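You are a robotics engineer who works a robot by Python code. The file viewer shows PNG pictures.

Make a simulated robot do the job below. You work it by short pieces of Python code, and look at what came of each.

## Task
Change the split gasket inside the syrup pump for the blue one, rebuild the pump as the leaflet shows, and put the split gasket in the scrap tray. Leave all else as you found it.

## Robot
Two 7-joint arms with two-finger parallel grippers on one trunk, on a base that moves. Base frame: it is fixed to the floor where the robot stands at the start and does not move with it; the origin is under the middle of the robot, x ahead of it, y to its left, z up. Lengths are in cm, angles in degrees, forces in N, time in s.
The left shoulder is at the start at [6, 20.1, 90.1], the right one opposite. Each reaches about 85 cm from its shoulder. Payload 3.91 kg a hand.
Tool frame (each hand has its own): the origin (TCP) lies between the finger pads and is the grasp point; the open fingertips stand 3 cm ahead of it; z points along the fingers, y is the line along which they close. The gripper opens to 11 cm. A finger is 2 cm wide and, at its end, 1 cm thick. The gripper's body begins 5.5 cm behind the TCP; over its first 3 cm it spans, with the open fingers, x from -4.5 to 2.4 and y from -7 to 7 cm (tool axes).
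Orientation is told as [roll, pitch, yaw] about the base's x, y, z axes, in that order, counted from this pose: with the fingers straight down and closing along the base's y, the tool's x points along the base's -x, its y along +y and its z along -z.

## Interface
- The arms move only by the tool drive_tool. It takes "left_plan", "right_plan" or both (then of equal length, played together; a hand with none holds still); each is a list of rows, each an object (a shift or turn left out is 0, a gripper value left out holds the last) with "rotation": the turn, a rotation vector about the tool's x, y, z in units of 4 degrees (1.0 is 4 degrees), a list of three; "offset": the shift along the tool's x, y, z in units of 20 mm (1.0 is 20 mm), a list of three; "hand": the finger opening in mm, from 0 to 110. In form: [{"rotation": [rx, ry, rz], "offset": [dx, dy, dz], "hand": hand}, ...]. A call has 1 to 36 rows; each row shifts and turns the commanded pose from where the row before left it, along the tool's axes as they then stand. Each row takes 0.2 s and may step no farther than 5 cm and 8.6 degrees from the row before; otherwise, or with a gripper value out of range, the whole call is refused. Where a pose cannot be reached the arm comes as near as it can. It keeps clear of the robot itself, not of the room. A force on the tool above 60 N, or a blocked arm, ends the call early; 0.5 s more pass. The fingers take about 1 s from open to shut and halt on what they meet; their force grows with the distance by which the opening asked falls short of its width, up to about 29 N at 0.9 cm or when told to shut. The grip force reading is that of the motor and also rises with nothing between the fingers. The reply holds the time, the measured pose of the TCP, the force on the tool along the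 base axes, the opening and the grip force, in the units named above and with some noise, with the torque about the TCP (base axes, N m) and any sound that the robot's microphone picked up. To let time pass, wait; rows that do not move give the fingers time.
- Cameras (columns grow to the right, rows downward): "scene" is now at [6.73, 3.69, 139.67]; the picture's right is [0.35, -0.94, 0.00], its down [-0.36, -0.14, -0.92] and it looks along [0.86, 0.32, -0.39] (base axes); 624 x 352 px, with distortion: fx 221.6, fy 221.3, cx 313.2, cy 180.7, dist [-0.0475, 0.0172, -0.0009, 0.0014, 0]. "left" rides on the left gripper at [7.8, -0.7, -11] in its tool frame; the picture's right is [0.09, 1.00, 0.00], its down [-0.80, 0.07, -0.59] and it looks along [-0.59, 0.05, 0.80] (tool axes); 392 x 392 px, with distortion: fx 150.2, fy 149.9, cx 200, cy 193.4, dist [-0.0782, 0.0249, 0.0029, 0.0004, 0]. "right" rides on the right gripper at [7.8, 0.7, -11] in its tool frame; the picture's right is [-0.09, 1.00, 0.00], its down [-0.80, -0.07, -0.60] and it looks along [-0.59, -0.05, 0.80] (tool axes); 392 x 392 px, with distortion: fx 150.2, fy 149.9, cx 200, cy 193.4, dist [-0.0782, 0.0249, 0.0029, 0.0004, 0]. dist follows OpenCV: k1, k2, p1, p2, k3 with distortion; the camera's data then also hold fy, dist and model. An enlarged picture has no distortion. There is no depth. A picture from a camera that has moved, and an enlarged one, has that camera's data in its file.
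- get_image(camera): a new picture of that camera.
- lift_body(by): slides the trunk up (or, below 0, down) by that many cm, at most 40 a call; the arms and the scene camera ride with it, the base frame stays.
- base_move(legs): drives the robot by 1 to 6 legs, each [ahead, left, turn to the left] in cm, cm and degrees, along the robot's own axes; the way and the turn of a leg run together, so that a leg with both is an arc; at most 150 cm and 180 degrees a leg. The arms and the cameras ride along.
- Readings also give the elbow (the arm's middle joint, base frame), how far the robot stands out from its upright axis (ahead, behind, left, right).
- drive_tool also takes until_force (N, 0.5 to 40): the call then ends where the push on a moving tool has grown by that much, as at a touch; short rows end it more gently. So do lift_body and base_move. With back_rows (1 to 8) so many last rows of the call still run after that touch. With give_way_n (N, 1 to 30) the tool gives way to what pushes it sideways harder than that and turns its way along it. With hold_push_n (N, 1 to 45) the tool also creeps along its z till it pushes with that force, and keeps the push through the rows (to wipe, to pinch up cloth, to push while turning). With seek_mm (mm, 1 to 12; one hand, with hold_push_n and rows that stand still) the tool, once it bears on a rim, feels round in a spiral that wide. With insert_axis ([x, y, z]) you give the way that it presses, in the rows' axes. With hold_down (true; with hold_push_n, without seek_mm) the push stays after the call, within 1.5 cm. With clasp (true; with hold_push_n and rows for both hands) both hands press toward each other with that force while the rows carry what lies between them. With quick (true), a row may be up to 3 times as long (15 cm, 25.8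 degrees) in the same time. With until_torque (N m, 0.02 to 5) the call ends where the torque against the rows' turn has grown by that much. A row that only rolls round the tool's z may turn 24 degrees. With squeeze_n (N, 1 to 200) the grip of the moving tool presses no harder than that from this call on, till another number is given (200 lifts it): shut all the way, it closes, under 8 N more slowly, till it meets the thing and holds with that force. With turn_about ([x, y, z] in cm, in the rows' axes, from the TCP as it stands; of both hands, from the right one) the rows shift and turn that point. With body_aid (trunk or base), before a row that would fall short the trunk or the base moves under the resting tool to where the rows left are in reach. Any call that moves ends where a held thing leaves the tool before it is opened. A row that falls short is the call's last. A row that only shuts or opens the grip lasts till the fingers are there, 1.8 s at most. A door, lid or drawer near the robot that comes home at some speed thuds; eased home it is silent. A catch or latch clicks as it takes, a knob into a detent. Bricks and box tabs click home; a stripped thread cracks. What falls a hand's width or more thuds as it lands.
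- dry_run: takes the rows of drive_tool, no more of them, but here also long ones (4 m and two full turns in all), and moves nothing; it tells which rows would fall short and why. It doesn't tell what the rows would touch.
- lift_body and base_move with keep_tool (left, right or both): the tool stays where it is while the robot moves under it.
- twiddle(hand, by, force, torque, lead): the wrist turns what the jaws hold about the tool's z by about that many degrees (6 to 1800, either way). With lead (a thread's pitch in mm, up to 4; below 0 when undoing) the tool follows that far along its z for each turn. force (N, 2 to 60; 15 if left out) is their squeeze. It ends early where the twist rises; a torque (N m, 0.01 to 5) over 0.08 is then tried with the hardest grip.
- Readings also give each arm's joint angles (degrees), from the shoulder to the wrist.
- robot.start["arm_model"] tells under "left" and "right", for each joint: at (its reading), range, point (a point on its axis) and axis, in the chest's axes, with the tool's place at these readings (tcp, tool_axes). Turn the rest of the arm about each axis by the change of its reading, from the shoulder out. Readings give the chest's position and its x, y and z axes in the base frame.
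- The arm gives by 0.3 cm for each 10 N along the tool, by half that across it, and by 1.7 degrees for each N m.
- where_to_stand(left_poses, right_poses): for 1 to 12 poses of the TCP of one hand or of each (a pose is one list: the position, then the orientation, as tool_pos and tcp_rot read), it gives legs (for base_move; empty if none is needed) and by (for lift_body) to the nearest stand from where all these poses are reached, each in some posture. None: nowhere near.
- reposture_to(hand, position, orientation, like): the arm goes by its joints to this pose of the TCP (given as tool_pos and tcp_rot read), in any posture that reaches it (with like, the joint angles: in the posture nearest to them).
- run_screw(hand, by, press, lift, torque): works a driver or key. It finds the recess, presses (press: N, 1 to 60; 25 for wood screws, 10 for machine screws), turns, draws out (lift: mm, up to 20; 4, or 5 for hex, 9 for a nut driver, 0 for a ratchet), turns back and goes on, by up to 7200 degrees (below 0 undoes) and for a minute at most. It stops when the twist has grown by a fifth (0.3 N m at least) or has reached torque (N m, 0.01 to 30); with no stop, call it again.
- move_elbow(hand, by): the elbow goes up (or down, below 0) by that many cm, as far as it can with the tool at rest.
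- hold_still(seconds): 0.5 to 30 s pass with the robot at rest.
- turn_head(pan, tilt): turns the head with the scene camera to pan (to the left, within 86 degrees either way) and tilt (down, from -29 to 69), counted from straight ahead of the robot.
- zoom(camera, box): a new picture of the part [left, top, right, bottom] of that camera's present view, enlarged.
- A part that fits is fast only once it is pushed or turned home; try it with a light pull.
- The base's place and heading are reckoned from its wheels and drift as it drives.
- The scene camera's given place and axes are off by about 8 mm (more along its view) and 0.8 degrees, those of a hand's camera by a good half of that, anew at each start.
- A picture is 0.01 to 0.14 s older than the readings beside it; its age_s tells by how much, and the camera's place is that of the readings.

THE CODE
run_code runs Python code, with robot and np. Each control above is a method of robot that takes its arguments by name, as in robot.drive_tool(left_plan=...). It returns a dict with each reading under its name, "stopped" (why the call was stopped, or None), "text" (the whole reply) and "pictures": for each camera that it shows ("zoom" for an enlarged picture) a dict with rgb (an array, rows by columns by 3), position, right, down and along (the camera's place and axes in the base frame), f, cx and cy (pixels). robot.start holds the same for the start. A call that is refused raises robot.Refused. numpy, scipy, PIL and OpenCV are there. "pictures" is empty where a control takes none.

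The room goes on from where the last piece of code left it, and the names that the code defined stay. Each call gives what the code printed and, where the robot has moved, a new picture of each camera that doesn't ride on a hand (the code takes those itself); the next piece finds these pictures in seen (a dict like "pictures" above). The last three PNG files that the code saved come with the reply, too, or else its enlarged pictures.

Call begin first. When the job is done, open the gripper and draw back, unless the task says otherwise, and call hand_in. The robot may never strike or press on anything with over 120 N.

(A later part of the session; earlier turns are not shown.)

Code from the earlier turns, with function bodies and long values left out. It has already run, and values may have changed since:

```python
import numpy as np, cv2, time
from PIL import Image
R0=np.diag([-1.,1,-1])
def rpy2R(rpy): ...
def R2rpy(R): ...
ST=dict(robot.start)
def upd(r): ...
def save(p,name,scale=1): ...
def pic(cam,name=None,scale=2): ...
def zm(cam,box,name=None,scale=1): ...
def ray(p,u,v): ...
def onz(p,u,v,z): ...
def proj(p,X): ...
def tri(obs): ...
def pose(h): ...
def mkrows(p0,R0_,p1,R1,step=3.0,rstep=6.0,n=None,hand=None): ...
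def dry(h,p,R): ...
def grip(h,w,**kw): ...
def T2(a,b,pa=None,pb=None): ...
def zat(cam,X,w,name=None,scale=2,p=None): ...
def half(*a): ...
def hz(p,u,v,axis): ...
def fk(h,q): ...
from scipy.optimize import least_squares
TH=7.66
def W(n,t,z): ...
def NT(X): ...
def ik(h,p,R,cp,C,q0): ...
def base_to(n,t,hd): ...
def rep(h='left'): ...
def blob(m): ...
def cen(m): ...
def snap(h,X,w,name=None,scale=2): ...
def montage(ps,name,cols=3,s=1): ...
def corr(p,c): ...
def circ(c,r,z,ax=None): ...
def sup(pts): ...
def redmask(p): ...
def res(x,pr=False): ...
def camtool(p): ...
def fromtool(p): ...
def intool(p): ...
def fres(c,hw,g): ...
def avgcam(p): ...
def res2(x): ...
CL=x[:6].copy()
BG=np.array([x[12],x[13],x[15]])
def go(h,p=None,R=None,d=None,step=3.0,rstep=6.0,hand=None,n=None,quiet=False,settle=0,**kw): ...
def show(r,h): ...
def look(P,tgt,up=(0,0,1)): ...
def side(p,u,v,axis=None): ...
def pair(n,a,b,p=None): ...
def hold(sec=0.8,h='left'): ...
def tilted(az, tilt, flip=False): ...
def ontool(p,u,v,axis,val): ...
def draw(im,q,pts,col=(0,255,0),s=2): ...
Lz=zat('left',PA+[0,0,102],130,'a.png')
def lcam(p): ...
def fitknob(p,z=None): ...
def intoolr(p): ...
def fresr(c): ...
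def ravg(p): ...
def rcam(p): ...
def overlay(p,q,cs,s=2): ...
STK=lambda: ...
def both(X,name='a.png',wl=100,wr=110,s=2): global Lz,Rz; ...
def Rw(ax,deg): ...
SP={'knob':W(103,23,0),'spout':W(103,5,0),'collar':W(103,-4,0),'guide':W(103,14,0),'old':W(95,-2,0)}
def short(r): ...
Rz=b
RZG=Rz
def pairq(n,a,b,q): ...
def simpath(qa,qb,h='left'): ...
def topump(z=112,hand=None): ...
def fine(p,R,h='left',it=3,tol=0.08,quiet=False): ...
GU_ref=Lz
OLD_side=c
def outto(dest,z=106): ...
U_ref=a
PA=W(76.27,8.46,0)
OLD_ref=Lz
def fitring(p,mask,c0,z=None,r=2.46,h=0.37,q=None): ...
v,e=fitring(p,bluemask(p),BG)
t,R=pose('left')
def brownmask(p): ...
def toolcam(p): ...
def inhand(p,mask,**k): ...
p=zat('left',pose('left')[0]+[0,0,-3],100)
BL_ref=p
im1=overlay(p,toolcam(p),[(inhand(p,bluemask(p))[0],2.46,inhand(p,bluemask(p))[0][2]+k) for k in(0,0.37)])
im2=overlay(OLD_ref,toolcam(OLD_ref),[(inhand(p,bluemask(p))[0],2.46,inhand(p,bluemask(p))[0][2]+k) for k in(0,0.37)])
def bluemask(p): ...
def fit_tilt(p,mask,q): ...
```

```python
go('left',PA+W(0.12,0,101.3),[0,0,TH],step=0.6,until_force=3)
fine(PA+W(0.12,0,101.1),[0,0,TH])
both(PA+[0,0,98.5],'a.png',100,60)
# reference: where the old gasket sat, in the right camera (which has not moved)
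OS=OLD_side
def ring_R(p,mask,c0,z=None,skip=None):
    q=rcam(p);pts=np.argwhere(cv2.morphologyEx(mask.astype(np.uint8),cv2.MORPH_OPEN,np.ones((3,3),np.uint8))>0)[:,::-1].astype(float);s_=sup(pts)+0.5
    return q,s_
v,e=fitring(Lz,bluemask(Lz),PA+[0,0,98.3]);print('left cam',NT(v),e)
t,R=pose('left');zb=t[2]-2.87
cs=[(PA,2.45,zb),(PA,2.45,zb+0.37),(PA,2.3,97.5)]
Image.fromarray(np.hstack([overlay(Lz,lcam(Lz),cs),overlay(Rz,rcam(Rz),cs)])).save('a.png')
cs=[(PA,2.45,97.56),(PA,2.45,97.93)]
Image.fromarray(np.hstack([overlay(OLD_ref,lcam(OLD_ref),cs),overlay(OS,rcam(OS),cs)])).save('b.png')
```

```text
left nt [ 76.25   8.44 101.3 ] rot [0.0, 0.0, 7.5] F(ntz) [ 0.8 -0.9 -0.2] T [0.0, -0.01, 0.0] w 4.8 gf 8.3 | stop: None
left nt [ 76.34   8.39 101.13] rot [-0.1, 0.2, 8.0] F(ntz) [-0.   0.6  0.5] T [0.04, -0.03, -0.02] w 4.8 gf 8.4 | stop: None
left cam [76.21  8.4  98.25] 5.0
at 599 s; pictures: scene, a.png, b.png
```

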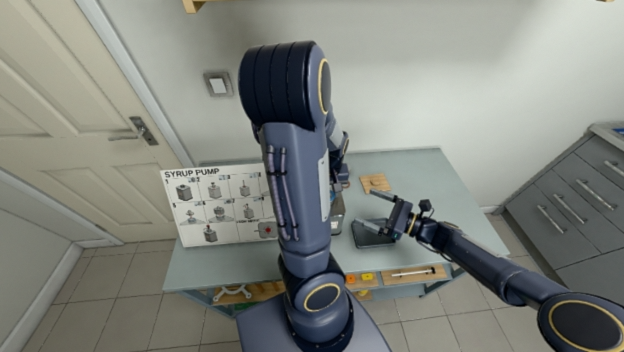

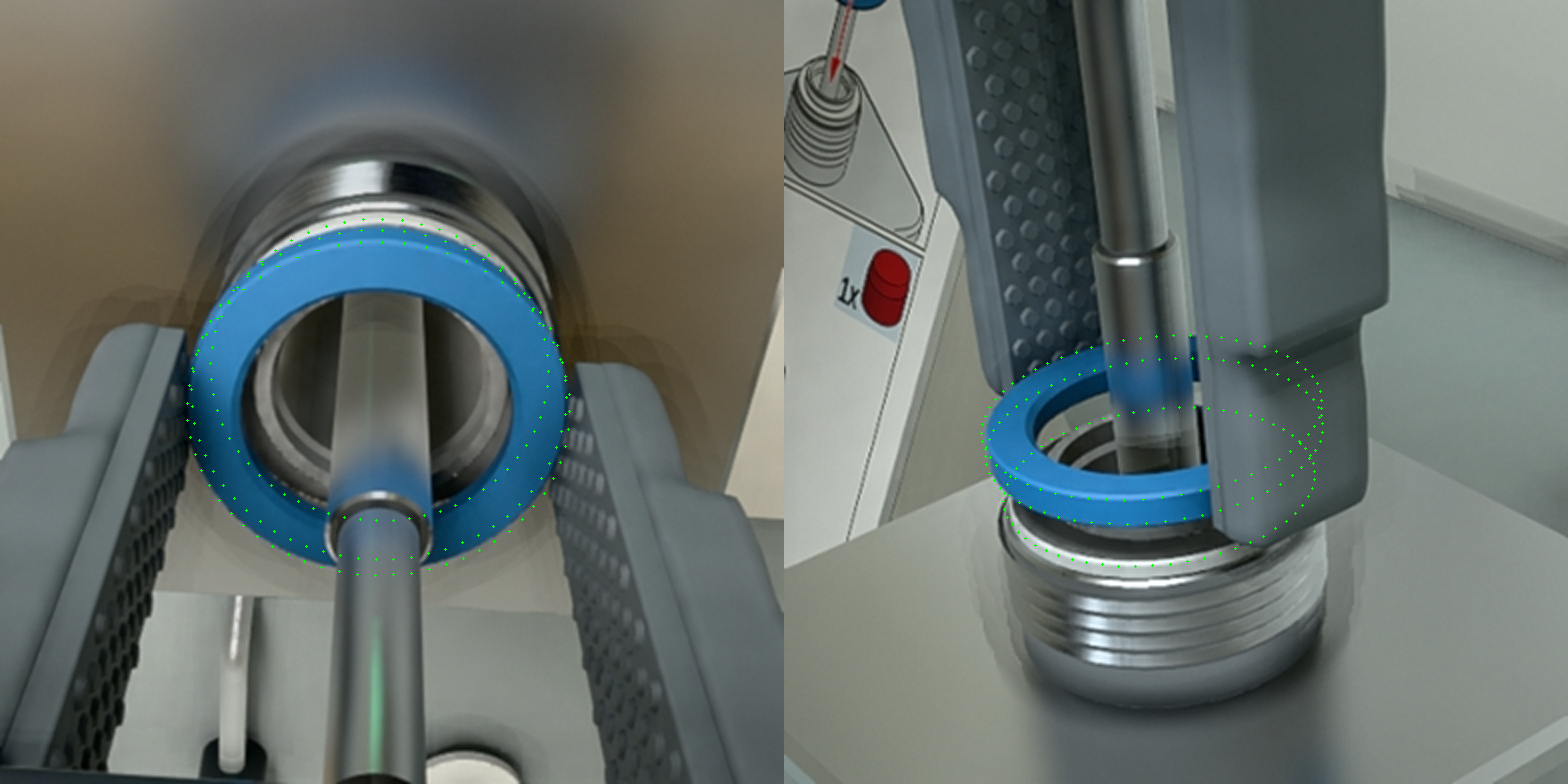

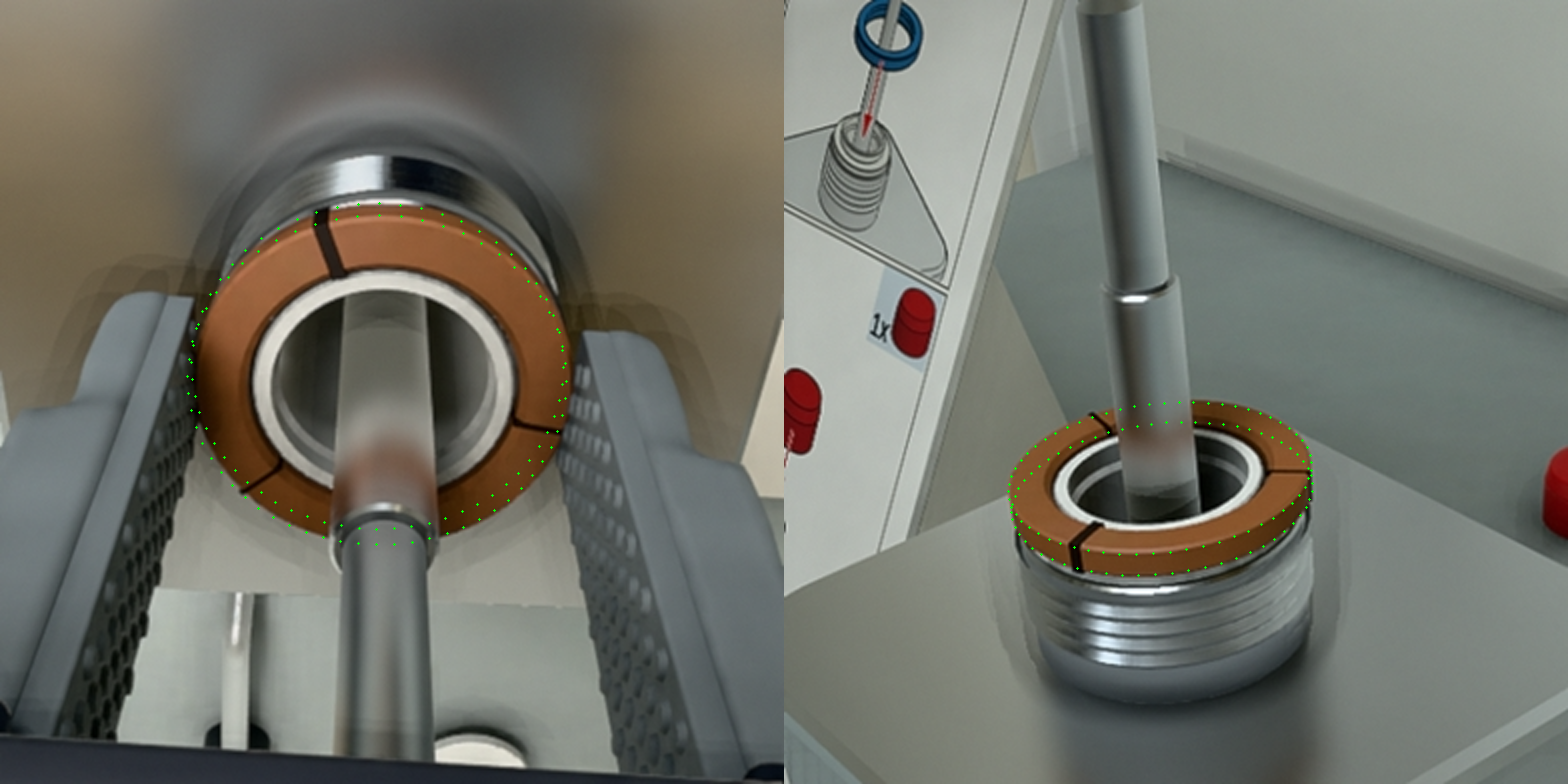

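```python
go('left',d=[0,0,-1.0],step=0.06,until_force=3);hold()
both(PA+[0,0,98.5],'a.png',100,60)
cs=[(PA,2.45,97.56),(PA,2.45,97.93)]
Image.fromarray(np.hstack([overlay(Lz,lcam(Lz),cs),overlay(Rz,rcam(Rz),cs)])).save('a.png')
```

```text
left nt [ 76.34   8.33 100.62] rot [0.0, 0.2, 8.0] F(ntz) [0.5 0.9 1.6] T [0.1, 0.01, 0.0] w 4.8 gf 8.2 | stop: stopped in row 10 (left hand): the force on the tool changed by as much as was asked; the commanded pose now lies on the row's line, as far along as the tool got
left nt [ 76.34   8.32 100.62] rot [0.0, 0.2, 8.0] F(ntz) [0.4 0.3 0.5] T [0.05, 0.03, 0.01] w 4.8 gf 8.4 | stop: None
at 602 s; pictures: scene, a.png
```

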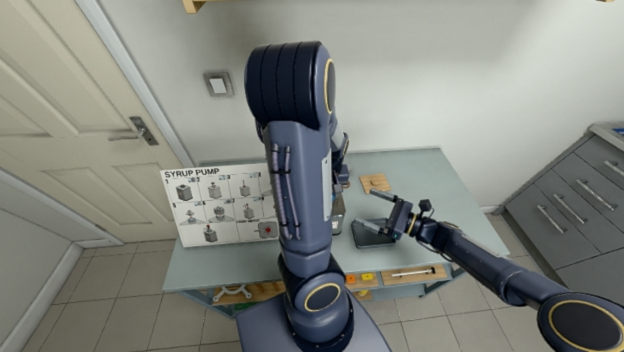

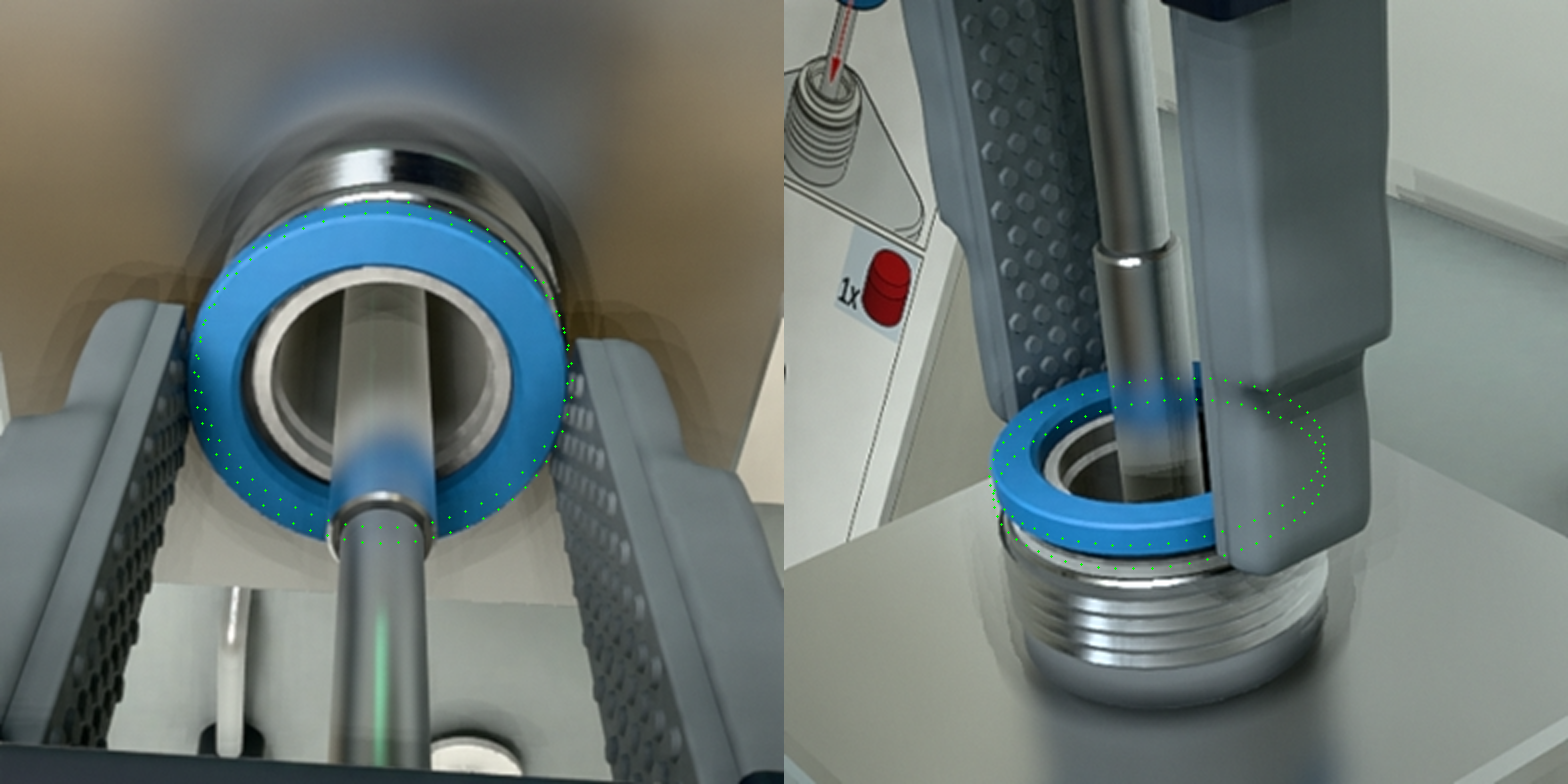

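```python
go('left',d=W(0,0.09,0),n=1,settle=1)
go('left',d=[0,0,-0.5],step=0.05,until_force=4);hold()
both(PA+[0,0,98.5],'a.png',100,60)
Image.fromarray(np.hstack([overlay(Lz,lcam(Lz),cs),overlay(Rz,rcam(Rz),cs)])).save('a.png')
```

```text
left nt [ 76.4    8.36 100.62] rot [0.0, 0.2, 8.0] F(ntz) [-0.5 -0.1  0.1] T [0.01, 0.0, 0.01] w 4.8 gf 8.1 | stop: None
left nt [ 76.43   8.59 100.41] rot [-0.1, 0.1, 8.0] F(ntz) [ 0.3 -0.   0.6] T [-0.03, 0.02, 0.02] w 4.8 gf 8.7 | stop: stopped in row 8 (left hand): the force on the tool changed by as much as was asked; the commanded pose now lies on the row's line, as far along as the tool got
left nt [ 76.43   8.58 100.41] rot [0.0, 0.2, 8.0] F(ntz) [0.1 0.3 0.5] T [0.02, 0.04, 0.0] w 4.8 gf 7.9 | stop: None
at 605 s; pictures: scene, a.png
```

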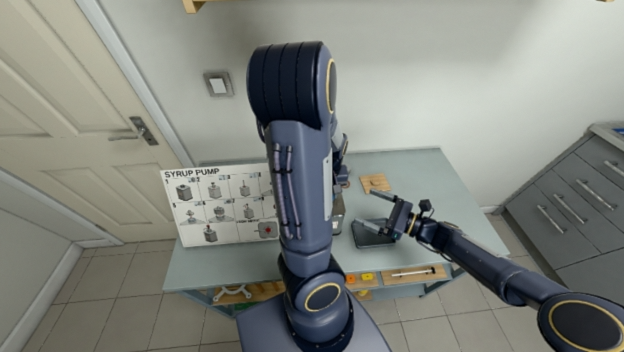

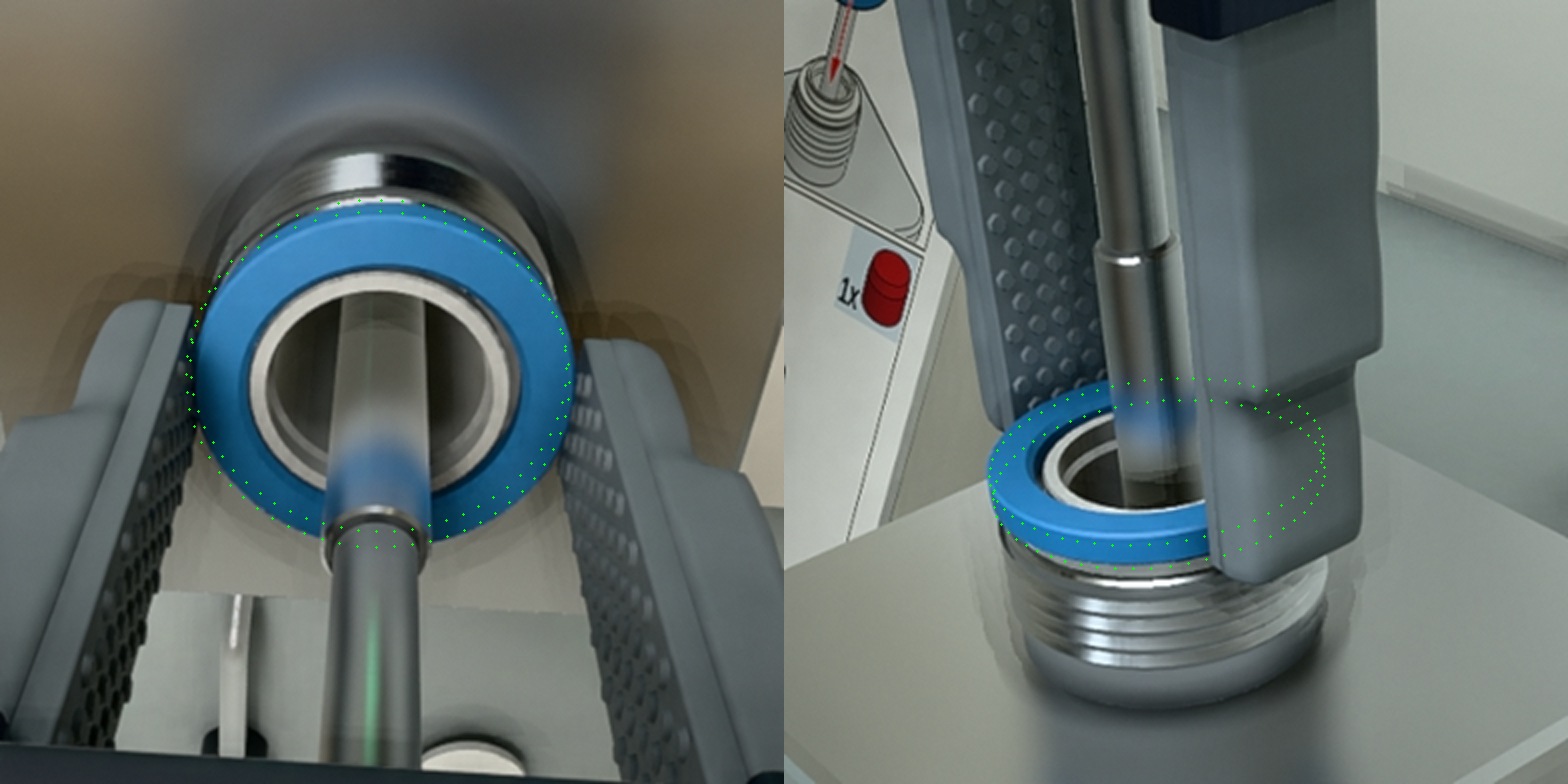

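```python
go('left',d=W(0,-0.05,0),n=1,settle=1)
grip('left',62)
go('left',PA+[0,0,109],[0,0,TH],step=1.0,settle=2)
both(PA+[0,0,98.5],'a.png',66,50)
c=zat('right',PA+[0,0,99],66)
montage([c,OLD_side],'b.png',2,2)
```

```text
left nt [ 76.4    8.4  100.43] rot [-0.1, 0.2, 8.0] F(ntz) [ 0.6 -0.3  1. ] T [-0.05, 0.01, 0.0] w 4.8 gf 7.9 | stop: None
left nt [ 76.36   8.51 100.62] rot [0.0, 0.2, 8.0] F(ntz) [ 0.4 -0.4  0.2] T [0.01, -0.05, 0.0] w 6.2 gf 0.1 | stop: None
left nt [ 76.45   8.34 109.08] rot [-0.2, -0.4, 7.8] F(ntz) [ 0.1 -0.  -0.1] T [0.02, 0.02, -0.01] w 6.2 gf 0.0 | stop: None
at 609 s; pictures: scene, a.png, b.png
```

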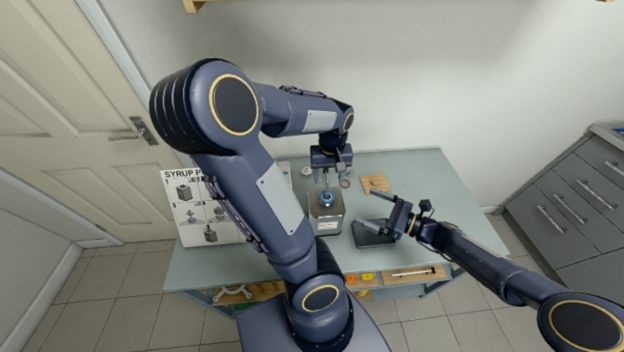

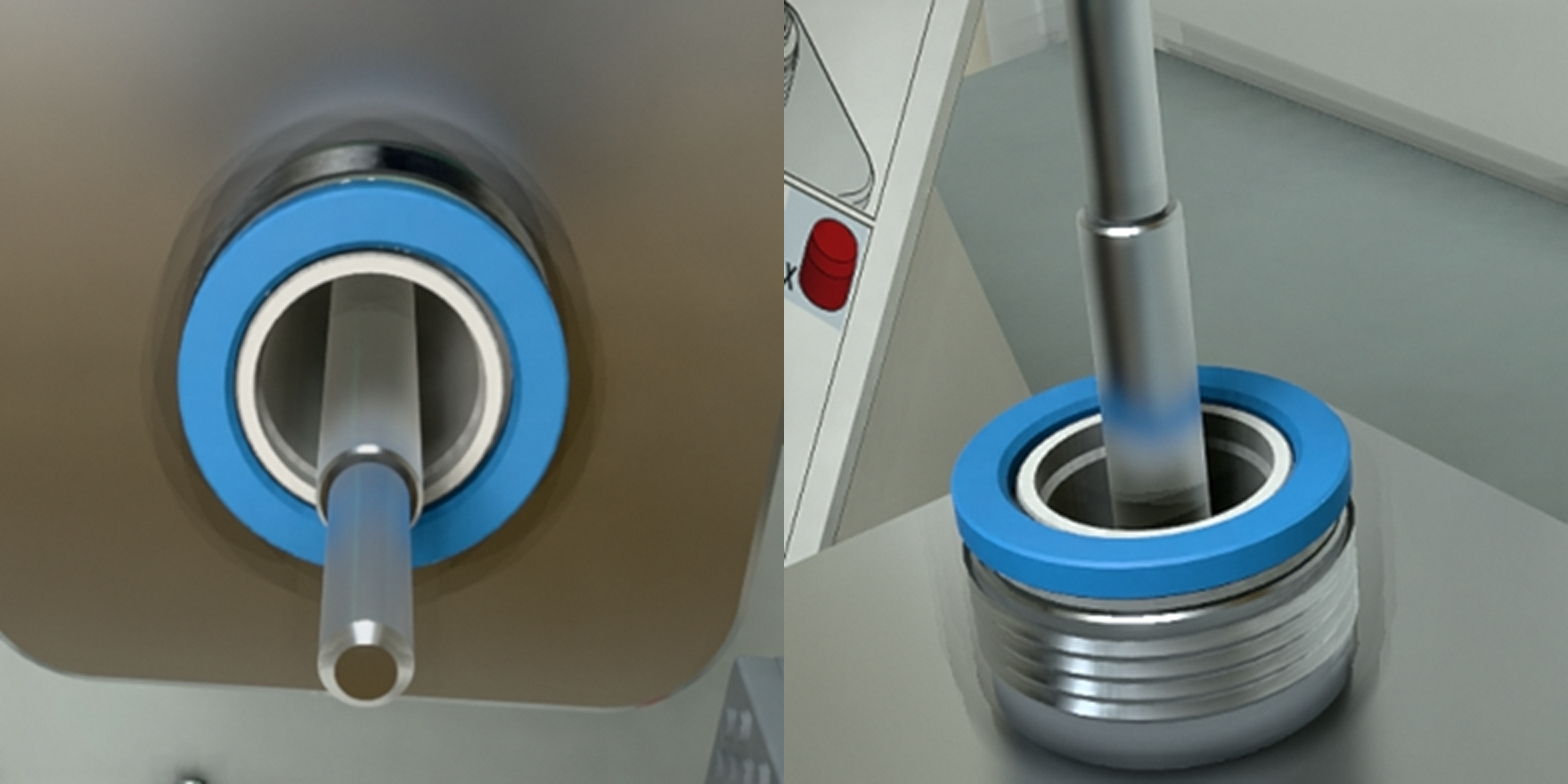

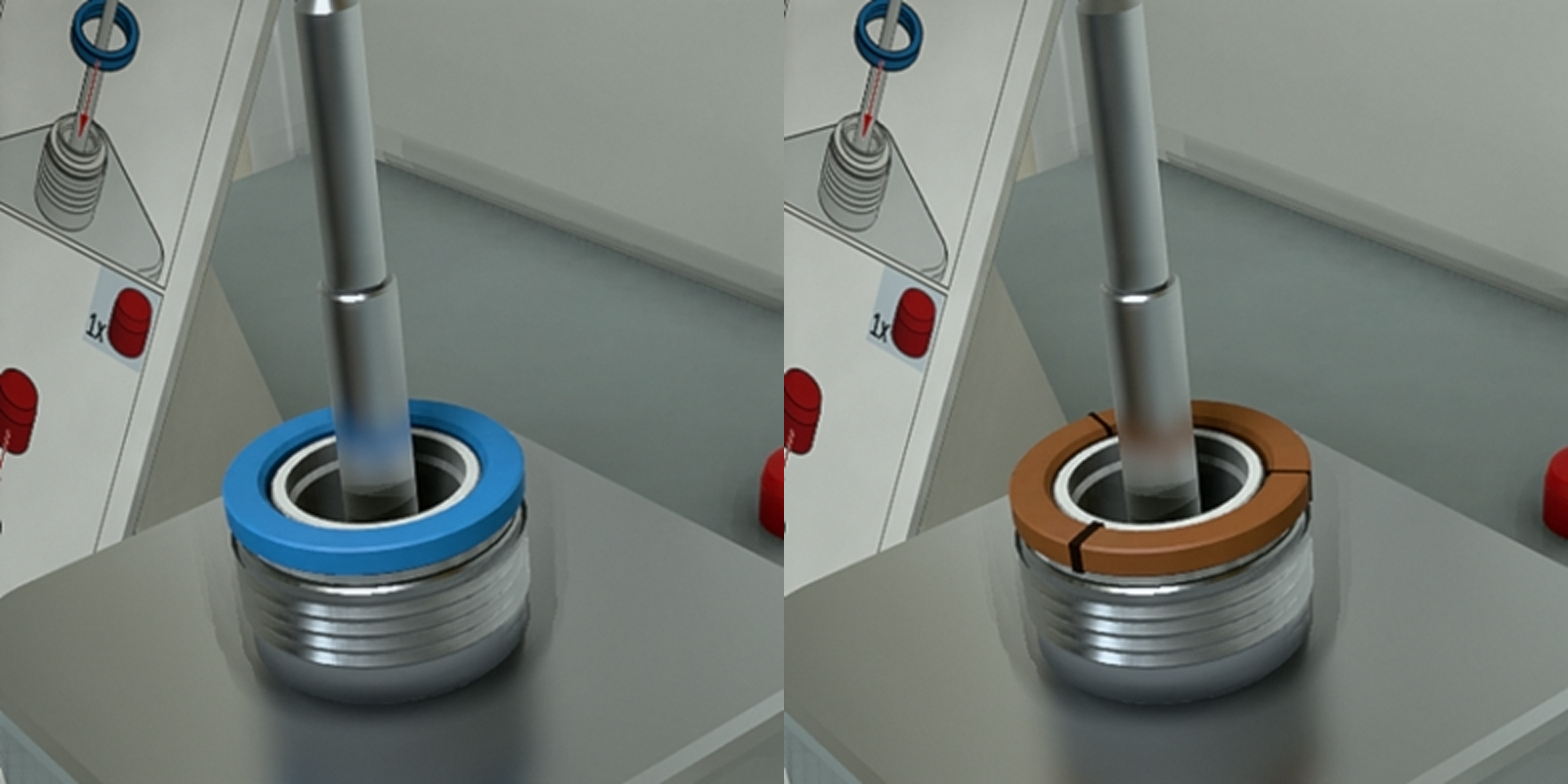

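```python
outto(SP['guide'])
T=U_ref['tool'][0]
go('left',T+[0,0,4],[0,0,TH],step=2,hand=38)
go('left',T+[0,0,0.3],[0,0,TH],step=0.8,until_force=4)
fine(T+[0,0,0.03],[0,0,TH])
grip('left',0,squeeze_n=14)
go('left',d=[0,0,3],step=0.6)
def handpic(w=100):
    t,R=pose('left');p=zm('left',HB);p['tool']=pose('left');return p
uv=None
def boxof(p):
    return p['f'],p['cx'],p['cy']
p=zat('left',pose('left')[0]+[0,0,-2.7],100);p['tool']=pose('left')
cs=[([0,0],1.1,-1.62),([0,0],2.35,-3.22),([0,0],0.66,-1.62)]
Image.fromarray(np.hstack([overlay(p,toolcam(p),cs),overlay(GU_ref,toolcam(GU_ref),cs)])).save('a.png')
```

```text
[9.1990e+01 9.0000e-02 1.1187e+02] [0.0, 0.1, 7.5] [13.7, 21.1, -41.3, 76.6, 1.4, 71.3, 18.7] elb [ 63.55   9.57 142.39] chest [ 26.13  14.86 113.92]
[102.96  13.85 105.98] [0.0, -0.1, 7.5] [45.8, 35.1, -37.2, 56.7, 15.6, 74.2, -5.7] elb [ 72.9   11.05 135.45] chest [ 26.14  14.78 114.05]
left nt [102.81  14.04  88.97] rot [0.2, 0.2, 7.6] F(ntz) [-1.1  0.2  0.1] T [-0.02, -0.01, 0.0] w 3.81 gf 0.0 | stop: None
left nt [103.01  13.93  84.99] rot [0.2, 0.2, 7.6] F(ntz) [ 0.7 -0.3  0.4] T [-0.02, -0.04, 0.01] w 3.81 gf 0.0 | stop: None
left nt [103.02  13.86  84.86] rot [0.1, 0.4, 7.6] F(ntz) [0.3 0.3 0.3] T [0.0, -0.01, -0.02] w 3.81 gf 0.0 | stop: None
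left nt [102.94  13.99  84.89] rot [0.3, 0.1, 7.8] F(ntz) [-0.1 -0.6 -0.3] T [-0.03, 0.02, 0.01] w 2.11 gf 14.0 | stop: None
left nt [103.1   13.88  87.8 ] rot [0.3, 0.1, 7.8] F(ntz) [-0.5  0.1 -0.3] T [0.01, 0.0, 0.03] w 2.11 gf 14.6 | stop: None
at 626 s; pictures: scene, a.png
```

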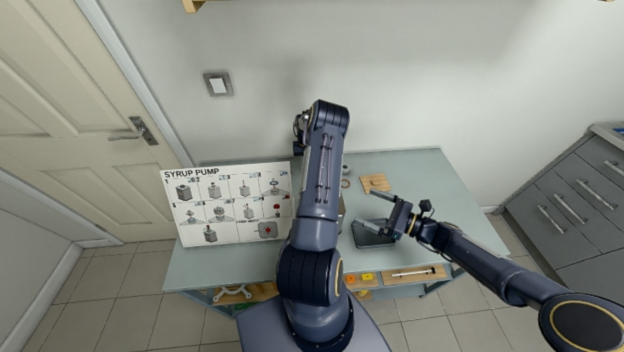

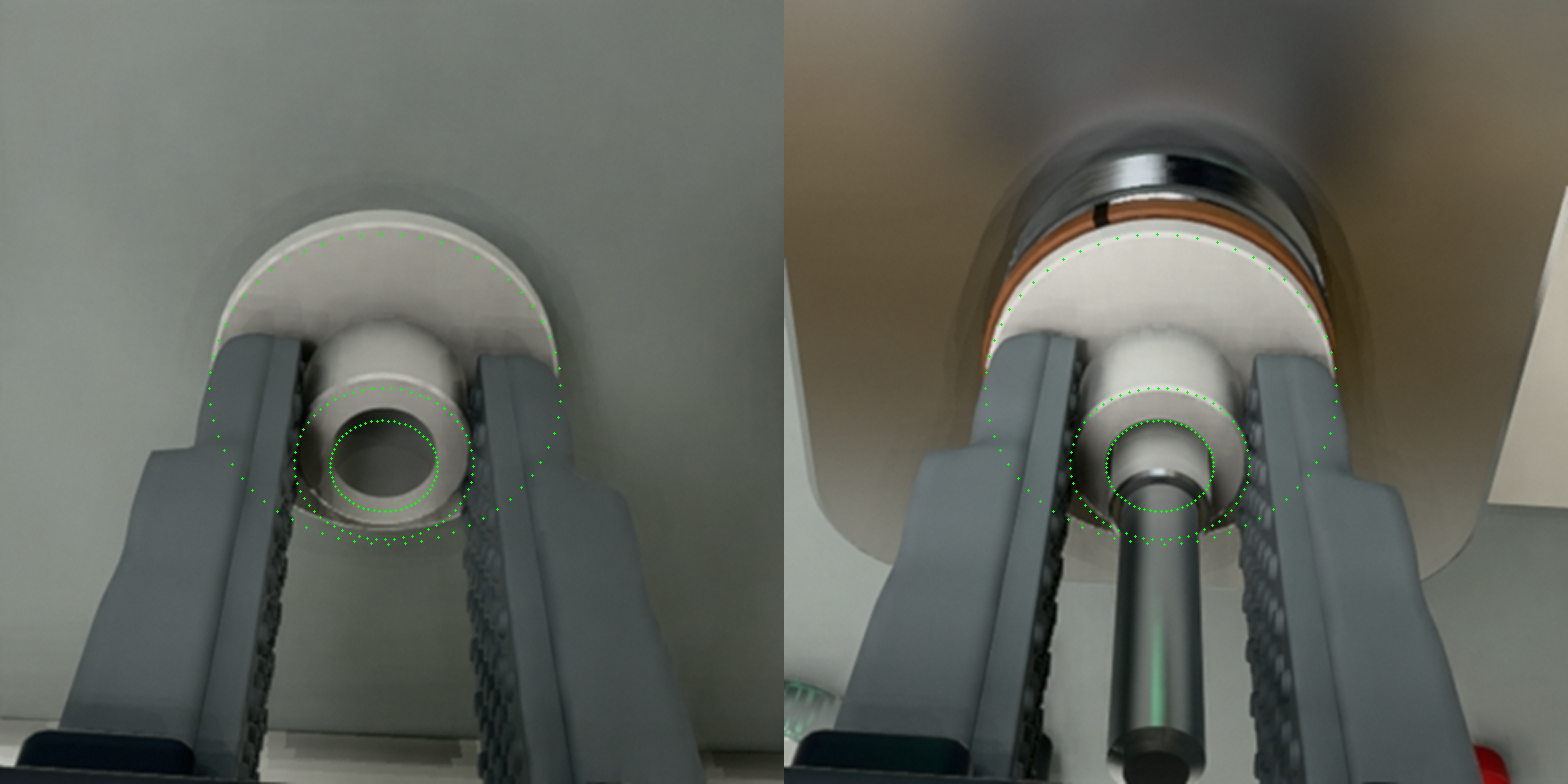

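```python
topump(112)
OFF=W(0.12,0,0)
go('left',PA+OFF+[0,0,110.5],[0,0,TH],step=0.7,quiet=True)
fine(PA+OFF+[0,0,110.4],[0,0,TH])
both(PA+[0,0,106.5],'a.png',100,66)
t,R=pose('left');cs=[(PA,1.1,t[2]-1.72),(PA,2.35,t[2]-3.32),(PA,1.05,t[2]-4.85),(PA,0.48,105.0)]
Image.fromarray(np.hstack([overlay(Lz,lcam(Lz),cs),overlay(Rz,rcam(Rz),cs)])).save('a.png')
```

```text
left nt [ 76.13   8.62 111.96] rot [-0.1, 0.1, 7.6] F(ntz) [ 0.6  0.3 -0.1] T [-0.03, 0.0, 0.01] w 2.11 gf 14.3 | stop: None
[ 76.13   8.62 111.96] [-0.1, 0.1, 7.6] [6.1, -13.5, -31.9, 114.6, -25.0, 65.9, 40.1] elb [ 54.24  27.06 145.32] chest [ 26.17  14.85 114.04]
left nt [ 76.34   8.47 110.35] rot [0.0, 0.2, 7.5] F(ntz) [-0.3  0.2 -0.6] T [0.02, 0.0, 0.0] w 2.11 gf 13.3 | stop: None
at 634 s; pictures: scene, a.png
```

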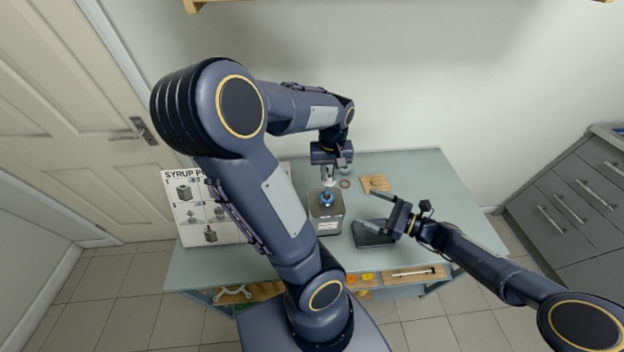

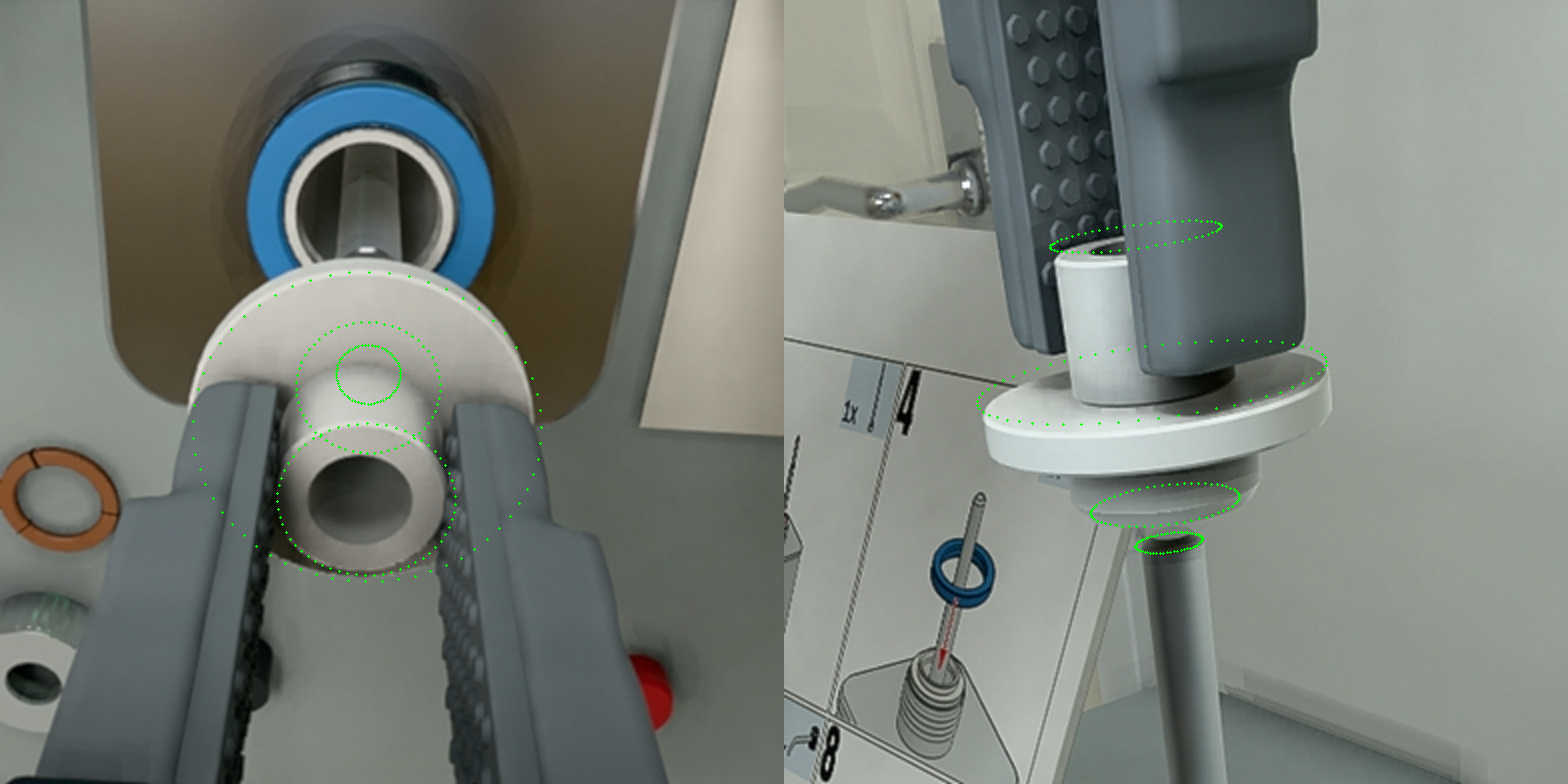

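```python
go('left',d=W(0,0.04,-2.0),step=0.15,until_force=4)
if not ST['stopped']: go('left',d=[0,0,-5.2],step=0.2,until_force=4)
hold(0.6)
both(PA+[0,0,99.5],'a.png',100,66)
t,R=pose('left');cs=[(PA,1.1,t[2]-1.85),(PA,2.35,t[2]-3.45),(PA,2.45,97.93)]
Image.fromarray(np.hstack([overlay(Lz,lcam(Lz),cs),overlay(Rz,rcam(Rz),cs)])).save('a.png')
```

```text
left nt [ 76.4    8.38 108.11] rot [0.1, 0.1, 7.5] F(ntz) [-0.1 -0.2  0.2] T [0.04, -0.02, -0.03] w 2.11 gf 13.6 | stop: None
left nt [ 76.19   8.3  103.17] rot [0.1, 0.2, 7.5] F(ntz) [ 0.4 -1.4 -0.7] T [-0.02, 0.0, -0.01] w 2.11 gf 14.0 | stop: None
left nt [ 76.18   8.3  103.18] rot [0.1, 0.2, 7.5] F(ntz) [0.1 0.3 0.4] T [0.02, 0.02, -0.01] w 2.11 gf 14.4 | stop: None
at 644 s; pictures: scene, a.png
```

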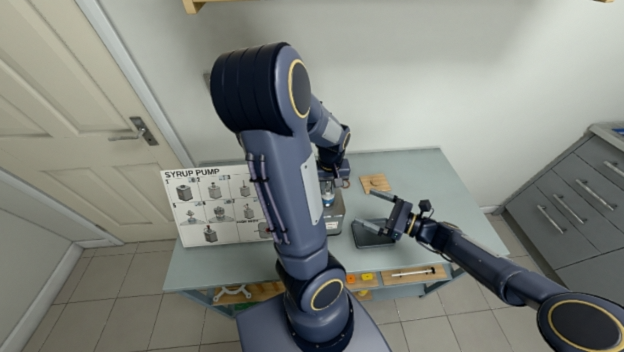

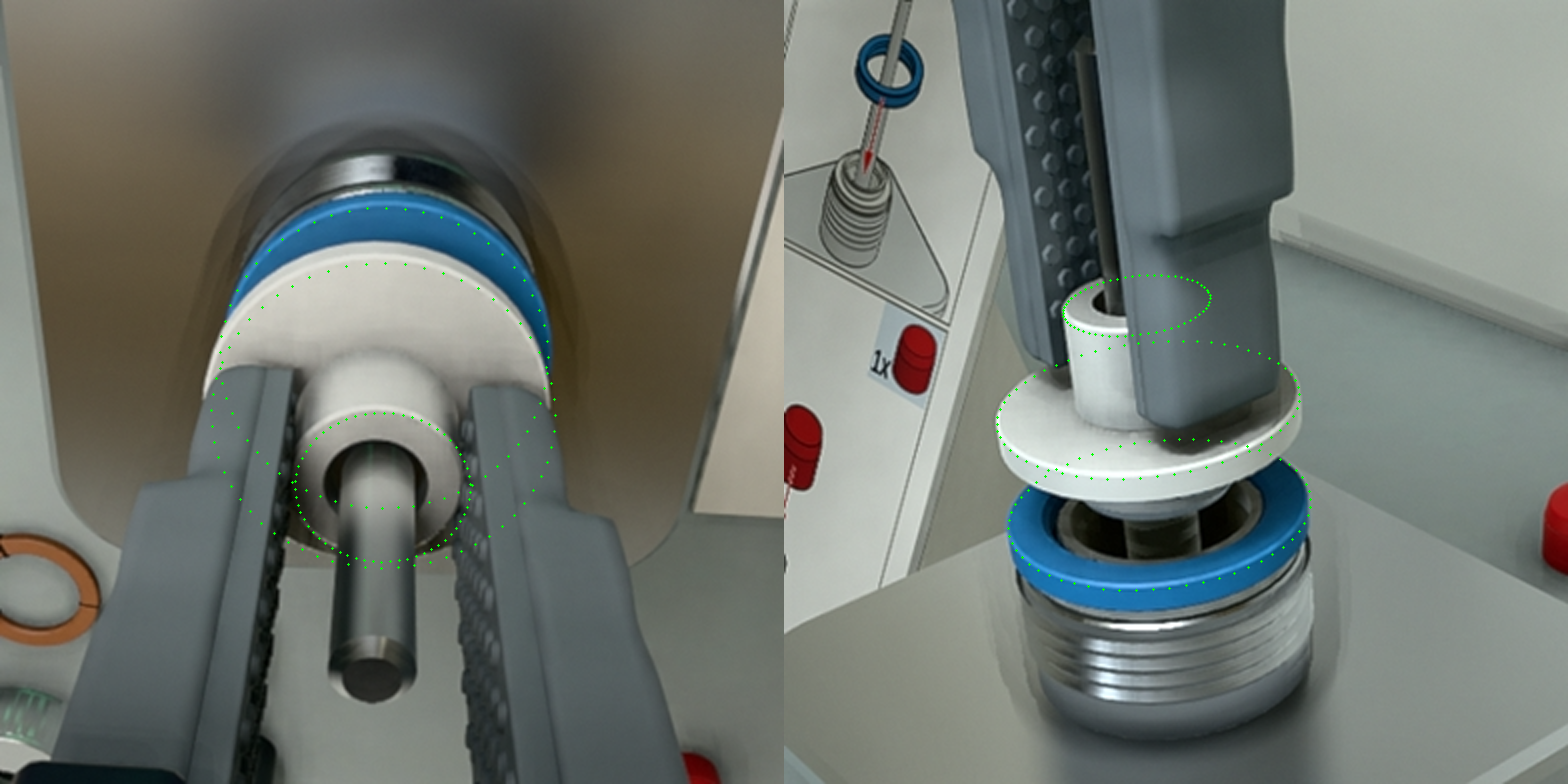

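```python
go('left',d=W(0.09,0.07,0),n=1,settle=1)
go('left',d=[0,0,-1.7],step=0.08,until_force=4);hold(0.6)
both(PA+[0,0,99],'a.png',100,66)
cs=[(PA,1.1,100.05),(PA,2.35,98.45)]
Image.fromarray(np.hstack([overlay(Lz,lcam(Lz),cs),overlay(Rz,rcam(Rz),cs)])).save('a.png')
```

```text
left nt [ 76.39   8.43 103.23] rot [0.0, 0.2, 7.5] F(ntz) [-0.1  0.7  0.3] T [-0.05, -0.02, -0.01] w 2.11 gf 14.2 | stop: None
left nt [ 76.47   8.56 101.85] rot [0.1, 0.2, 7.5] F(ntz) [-0.4 -0.   0.5] T [0.01, 0.0, 0.02] w 2.11 gf 14.2 | stop: stopped in row 19 (left hand): the force on the tool changed by as much as was asked; the commanded pose now lies on the row's line, as far along as the tool got
left nt [ 76.51   8.61 101.86] rot [0.0, 0.2, 7.5] F(ntz) [-0.7 -0.   0.4] T [-0.02, 0.01, 0.01] w 2.11 gf 14.2 | stop: None
at 649 s; pictures: scene, a.png
```

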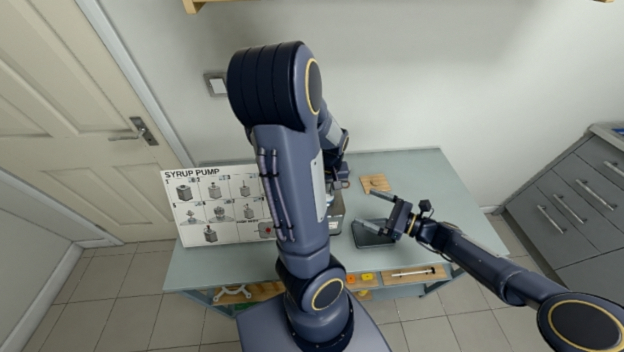

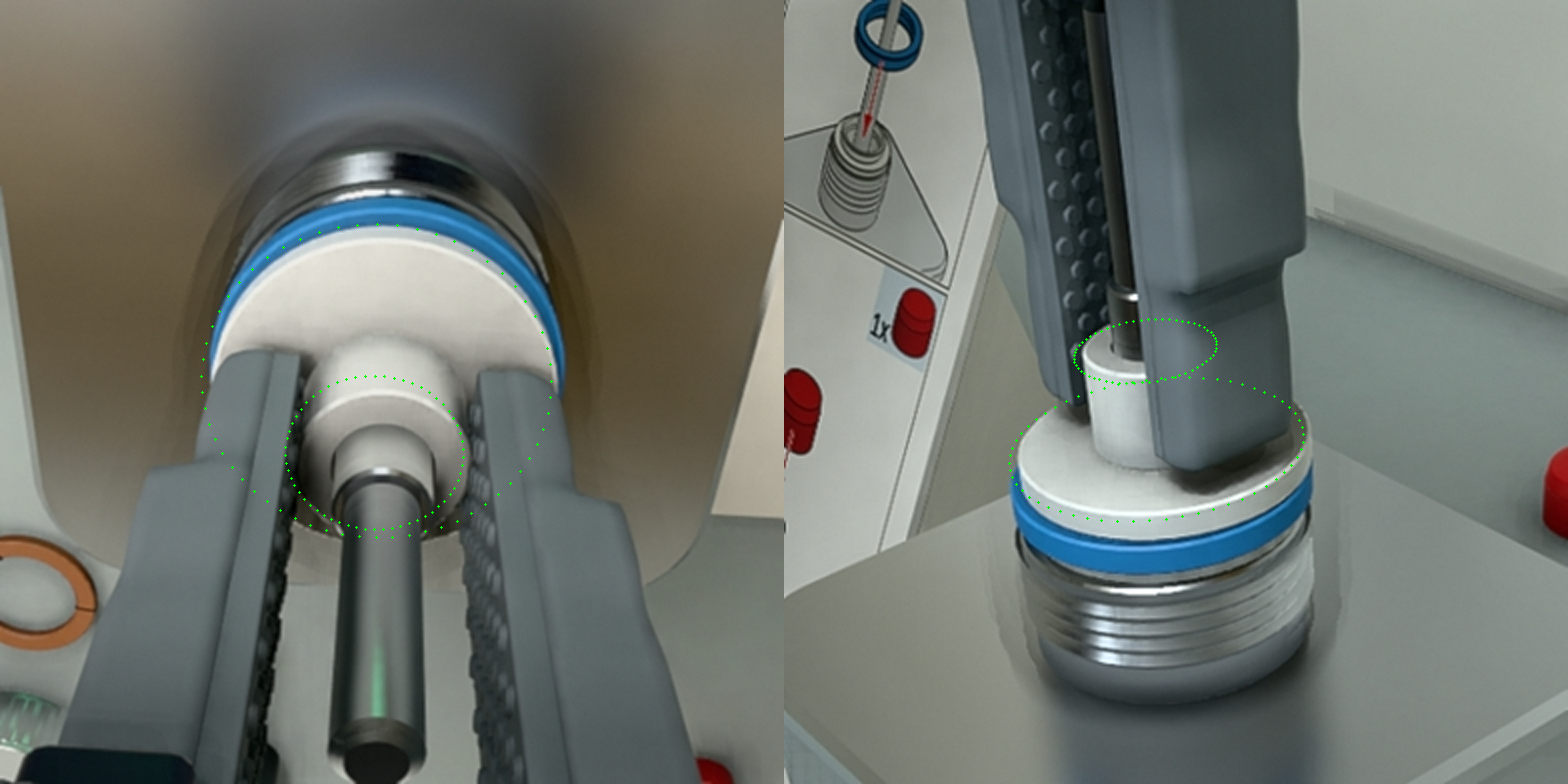

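```python
go('left',d=W(-0.1,0,0),n=1,settle=2)
c=zat('right',PA+[0,0,99],66)
grip('left',40)
go('left',PA+[0,0,110],[0,0,TH],step=1.0,settle=1)
d_=zat('right',PA+[0,0,99],66)
e_=zat('left',PA+[0,0,99],66)
montage([d_,RZG,c,e_],'a.png',2,2)
```

```text
left nt [ 76.42   8.39 101.87] rot [0.0, 0.1, 7.5] F(ntz) [ 0.5 -0.8 -0.4] T [0.0, 0.01, -0.01] w 2.11 gf 13.6 | stop: None
left nt [ 76.45   8.34 101.87] rot [0.1, 0.2, 7.5] F(ntz) [ 0.6 -0.4 -0.6] T [-0.01, -0.03, 0.01] w 4.02 gf 0.0 | stop: None
left nt [ 76.22   8.27 110.07] rot [0.0, -0.2, 8.1] F(ntz) [0.2 1.  0.1] T [-0.03, 0.0, 0.01] w 4.02 gf 0.1 | stop: None
at 653 s; pictures: scene, a.png
```

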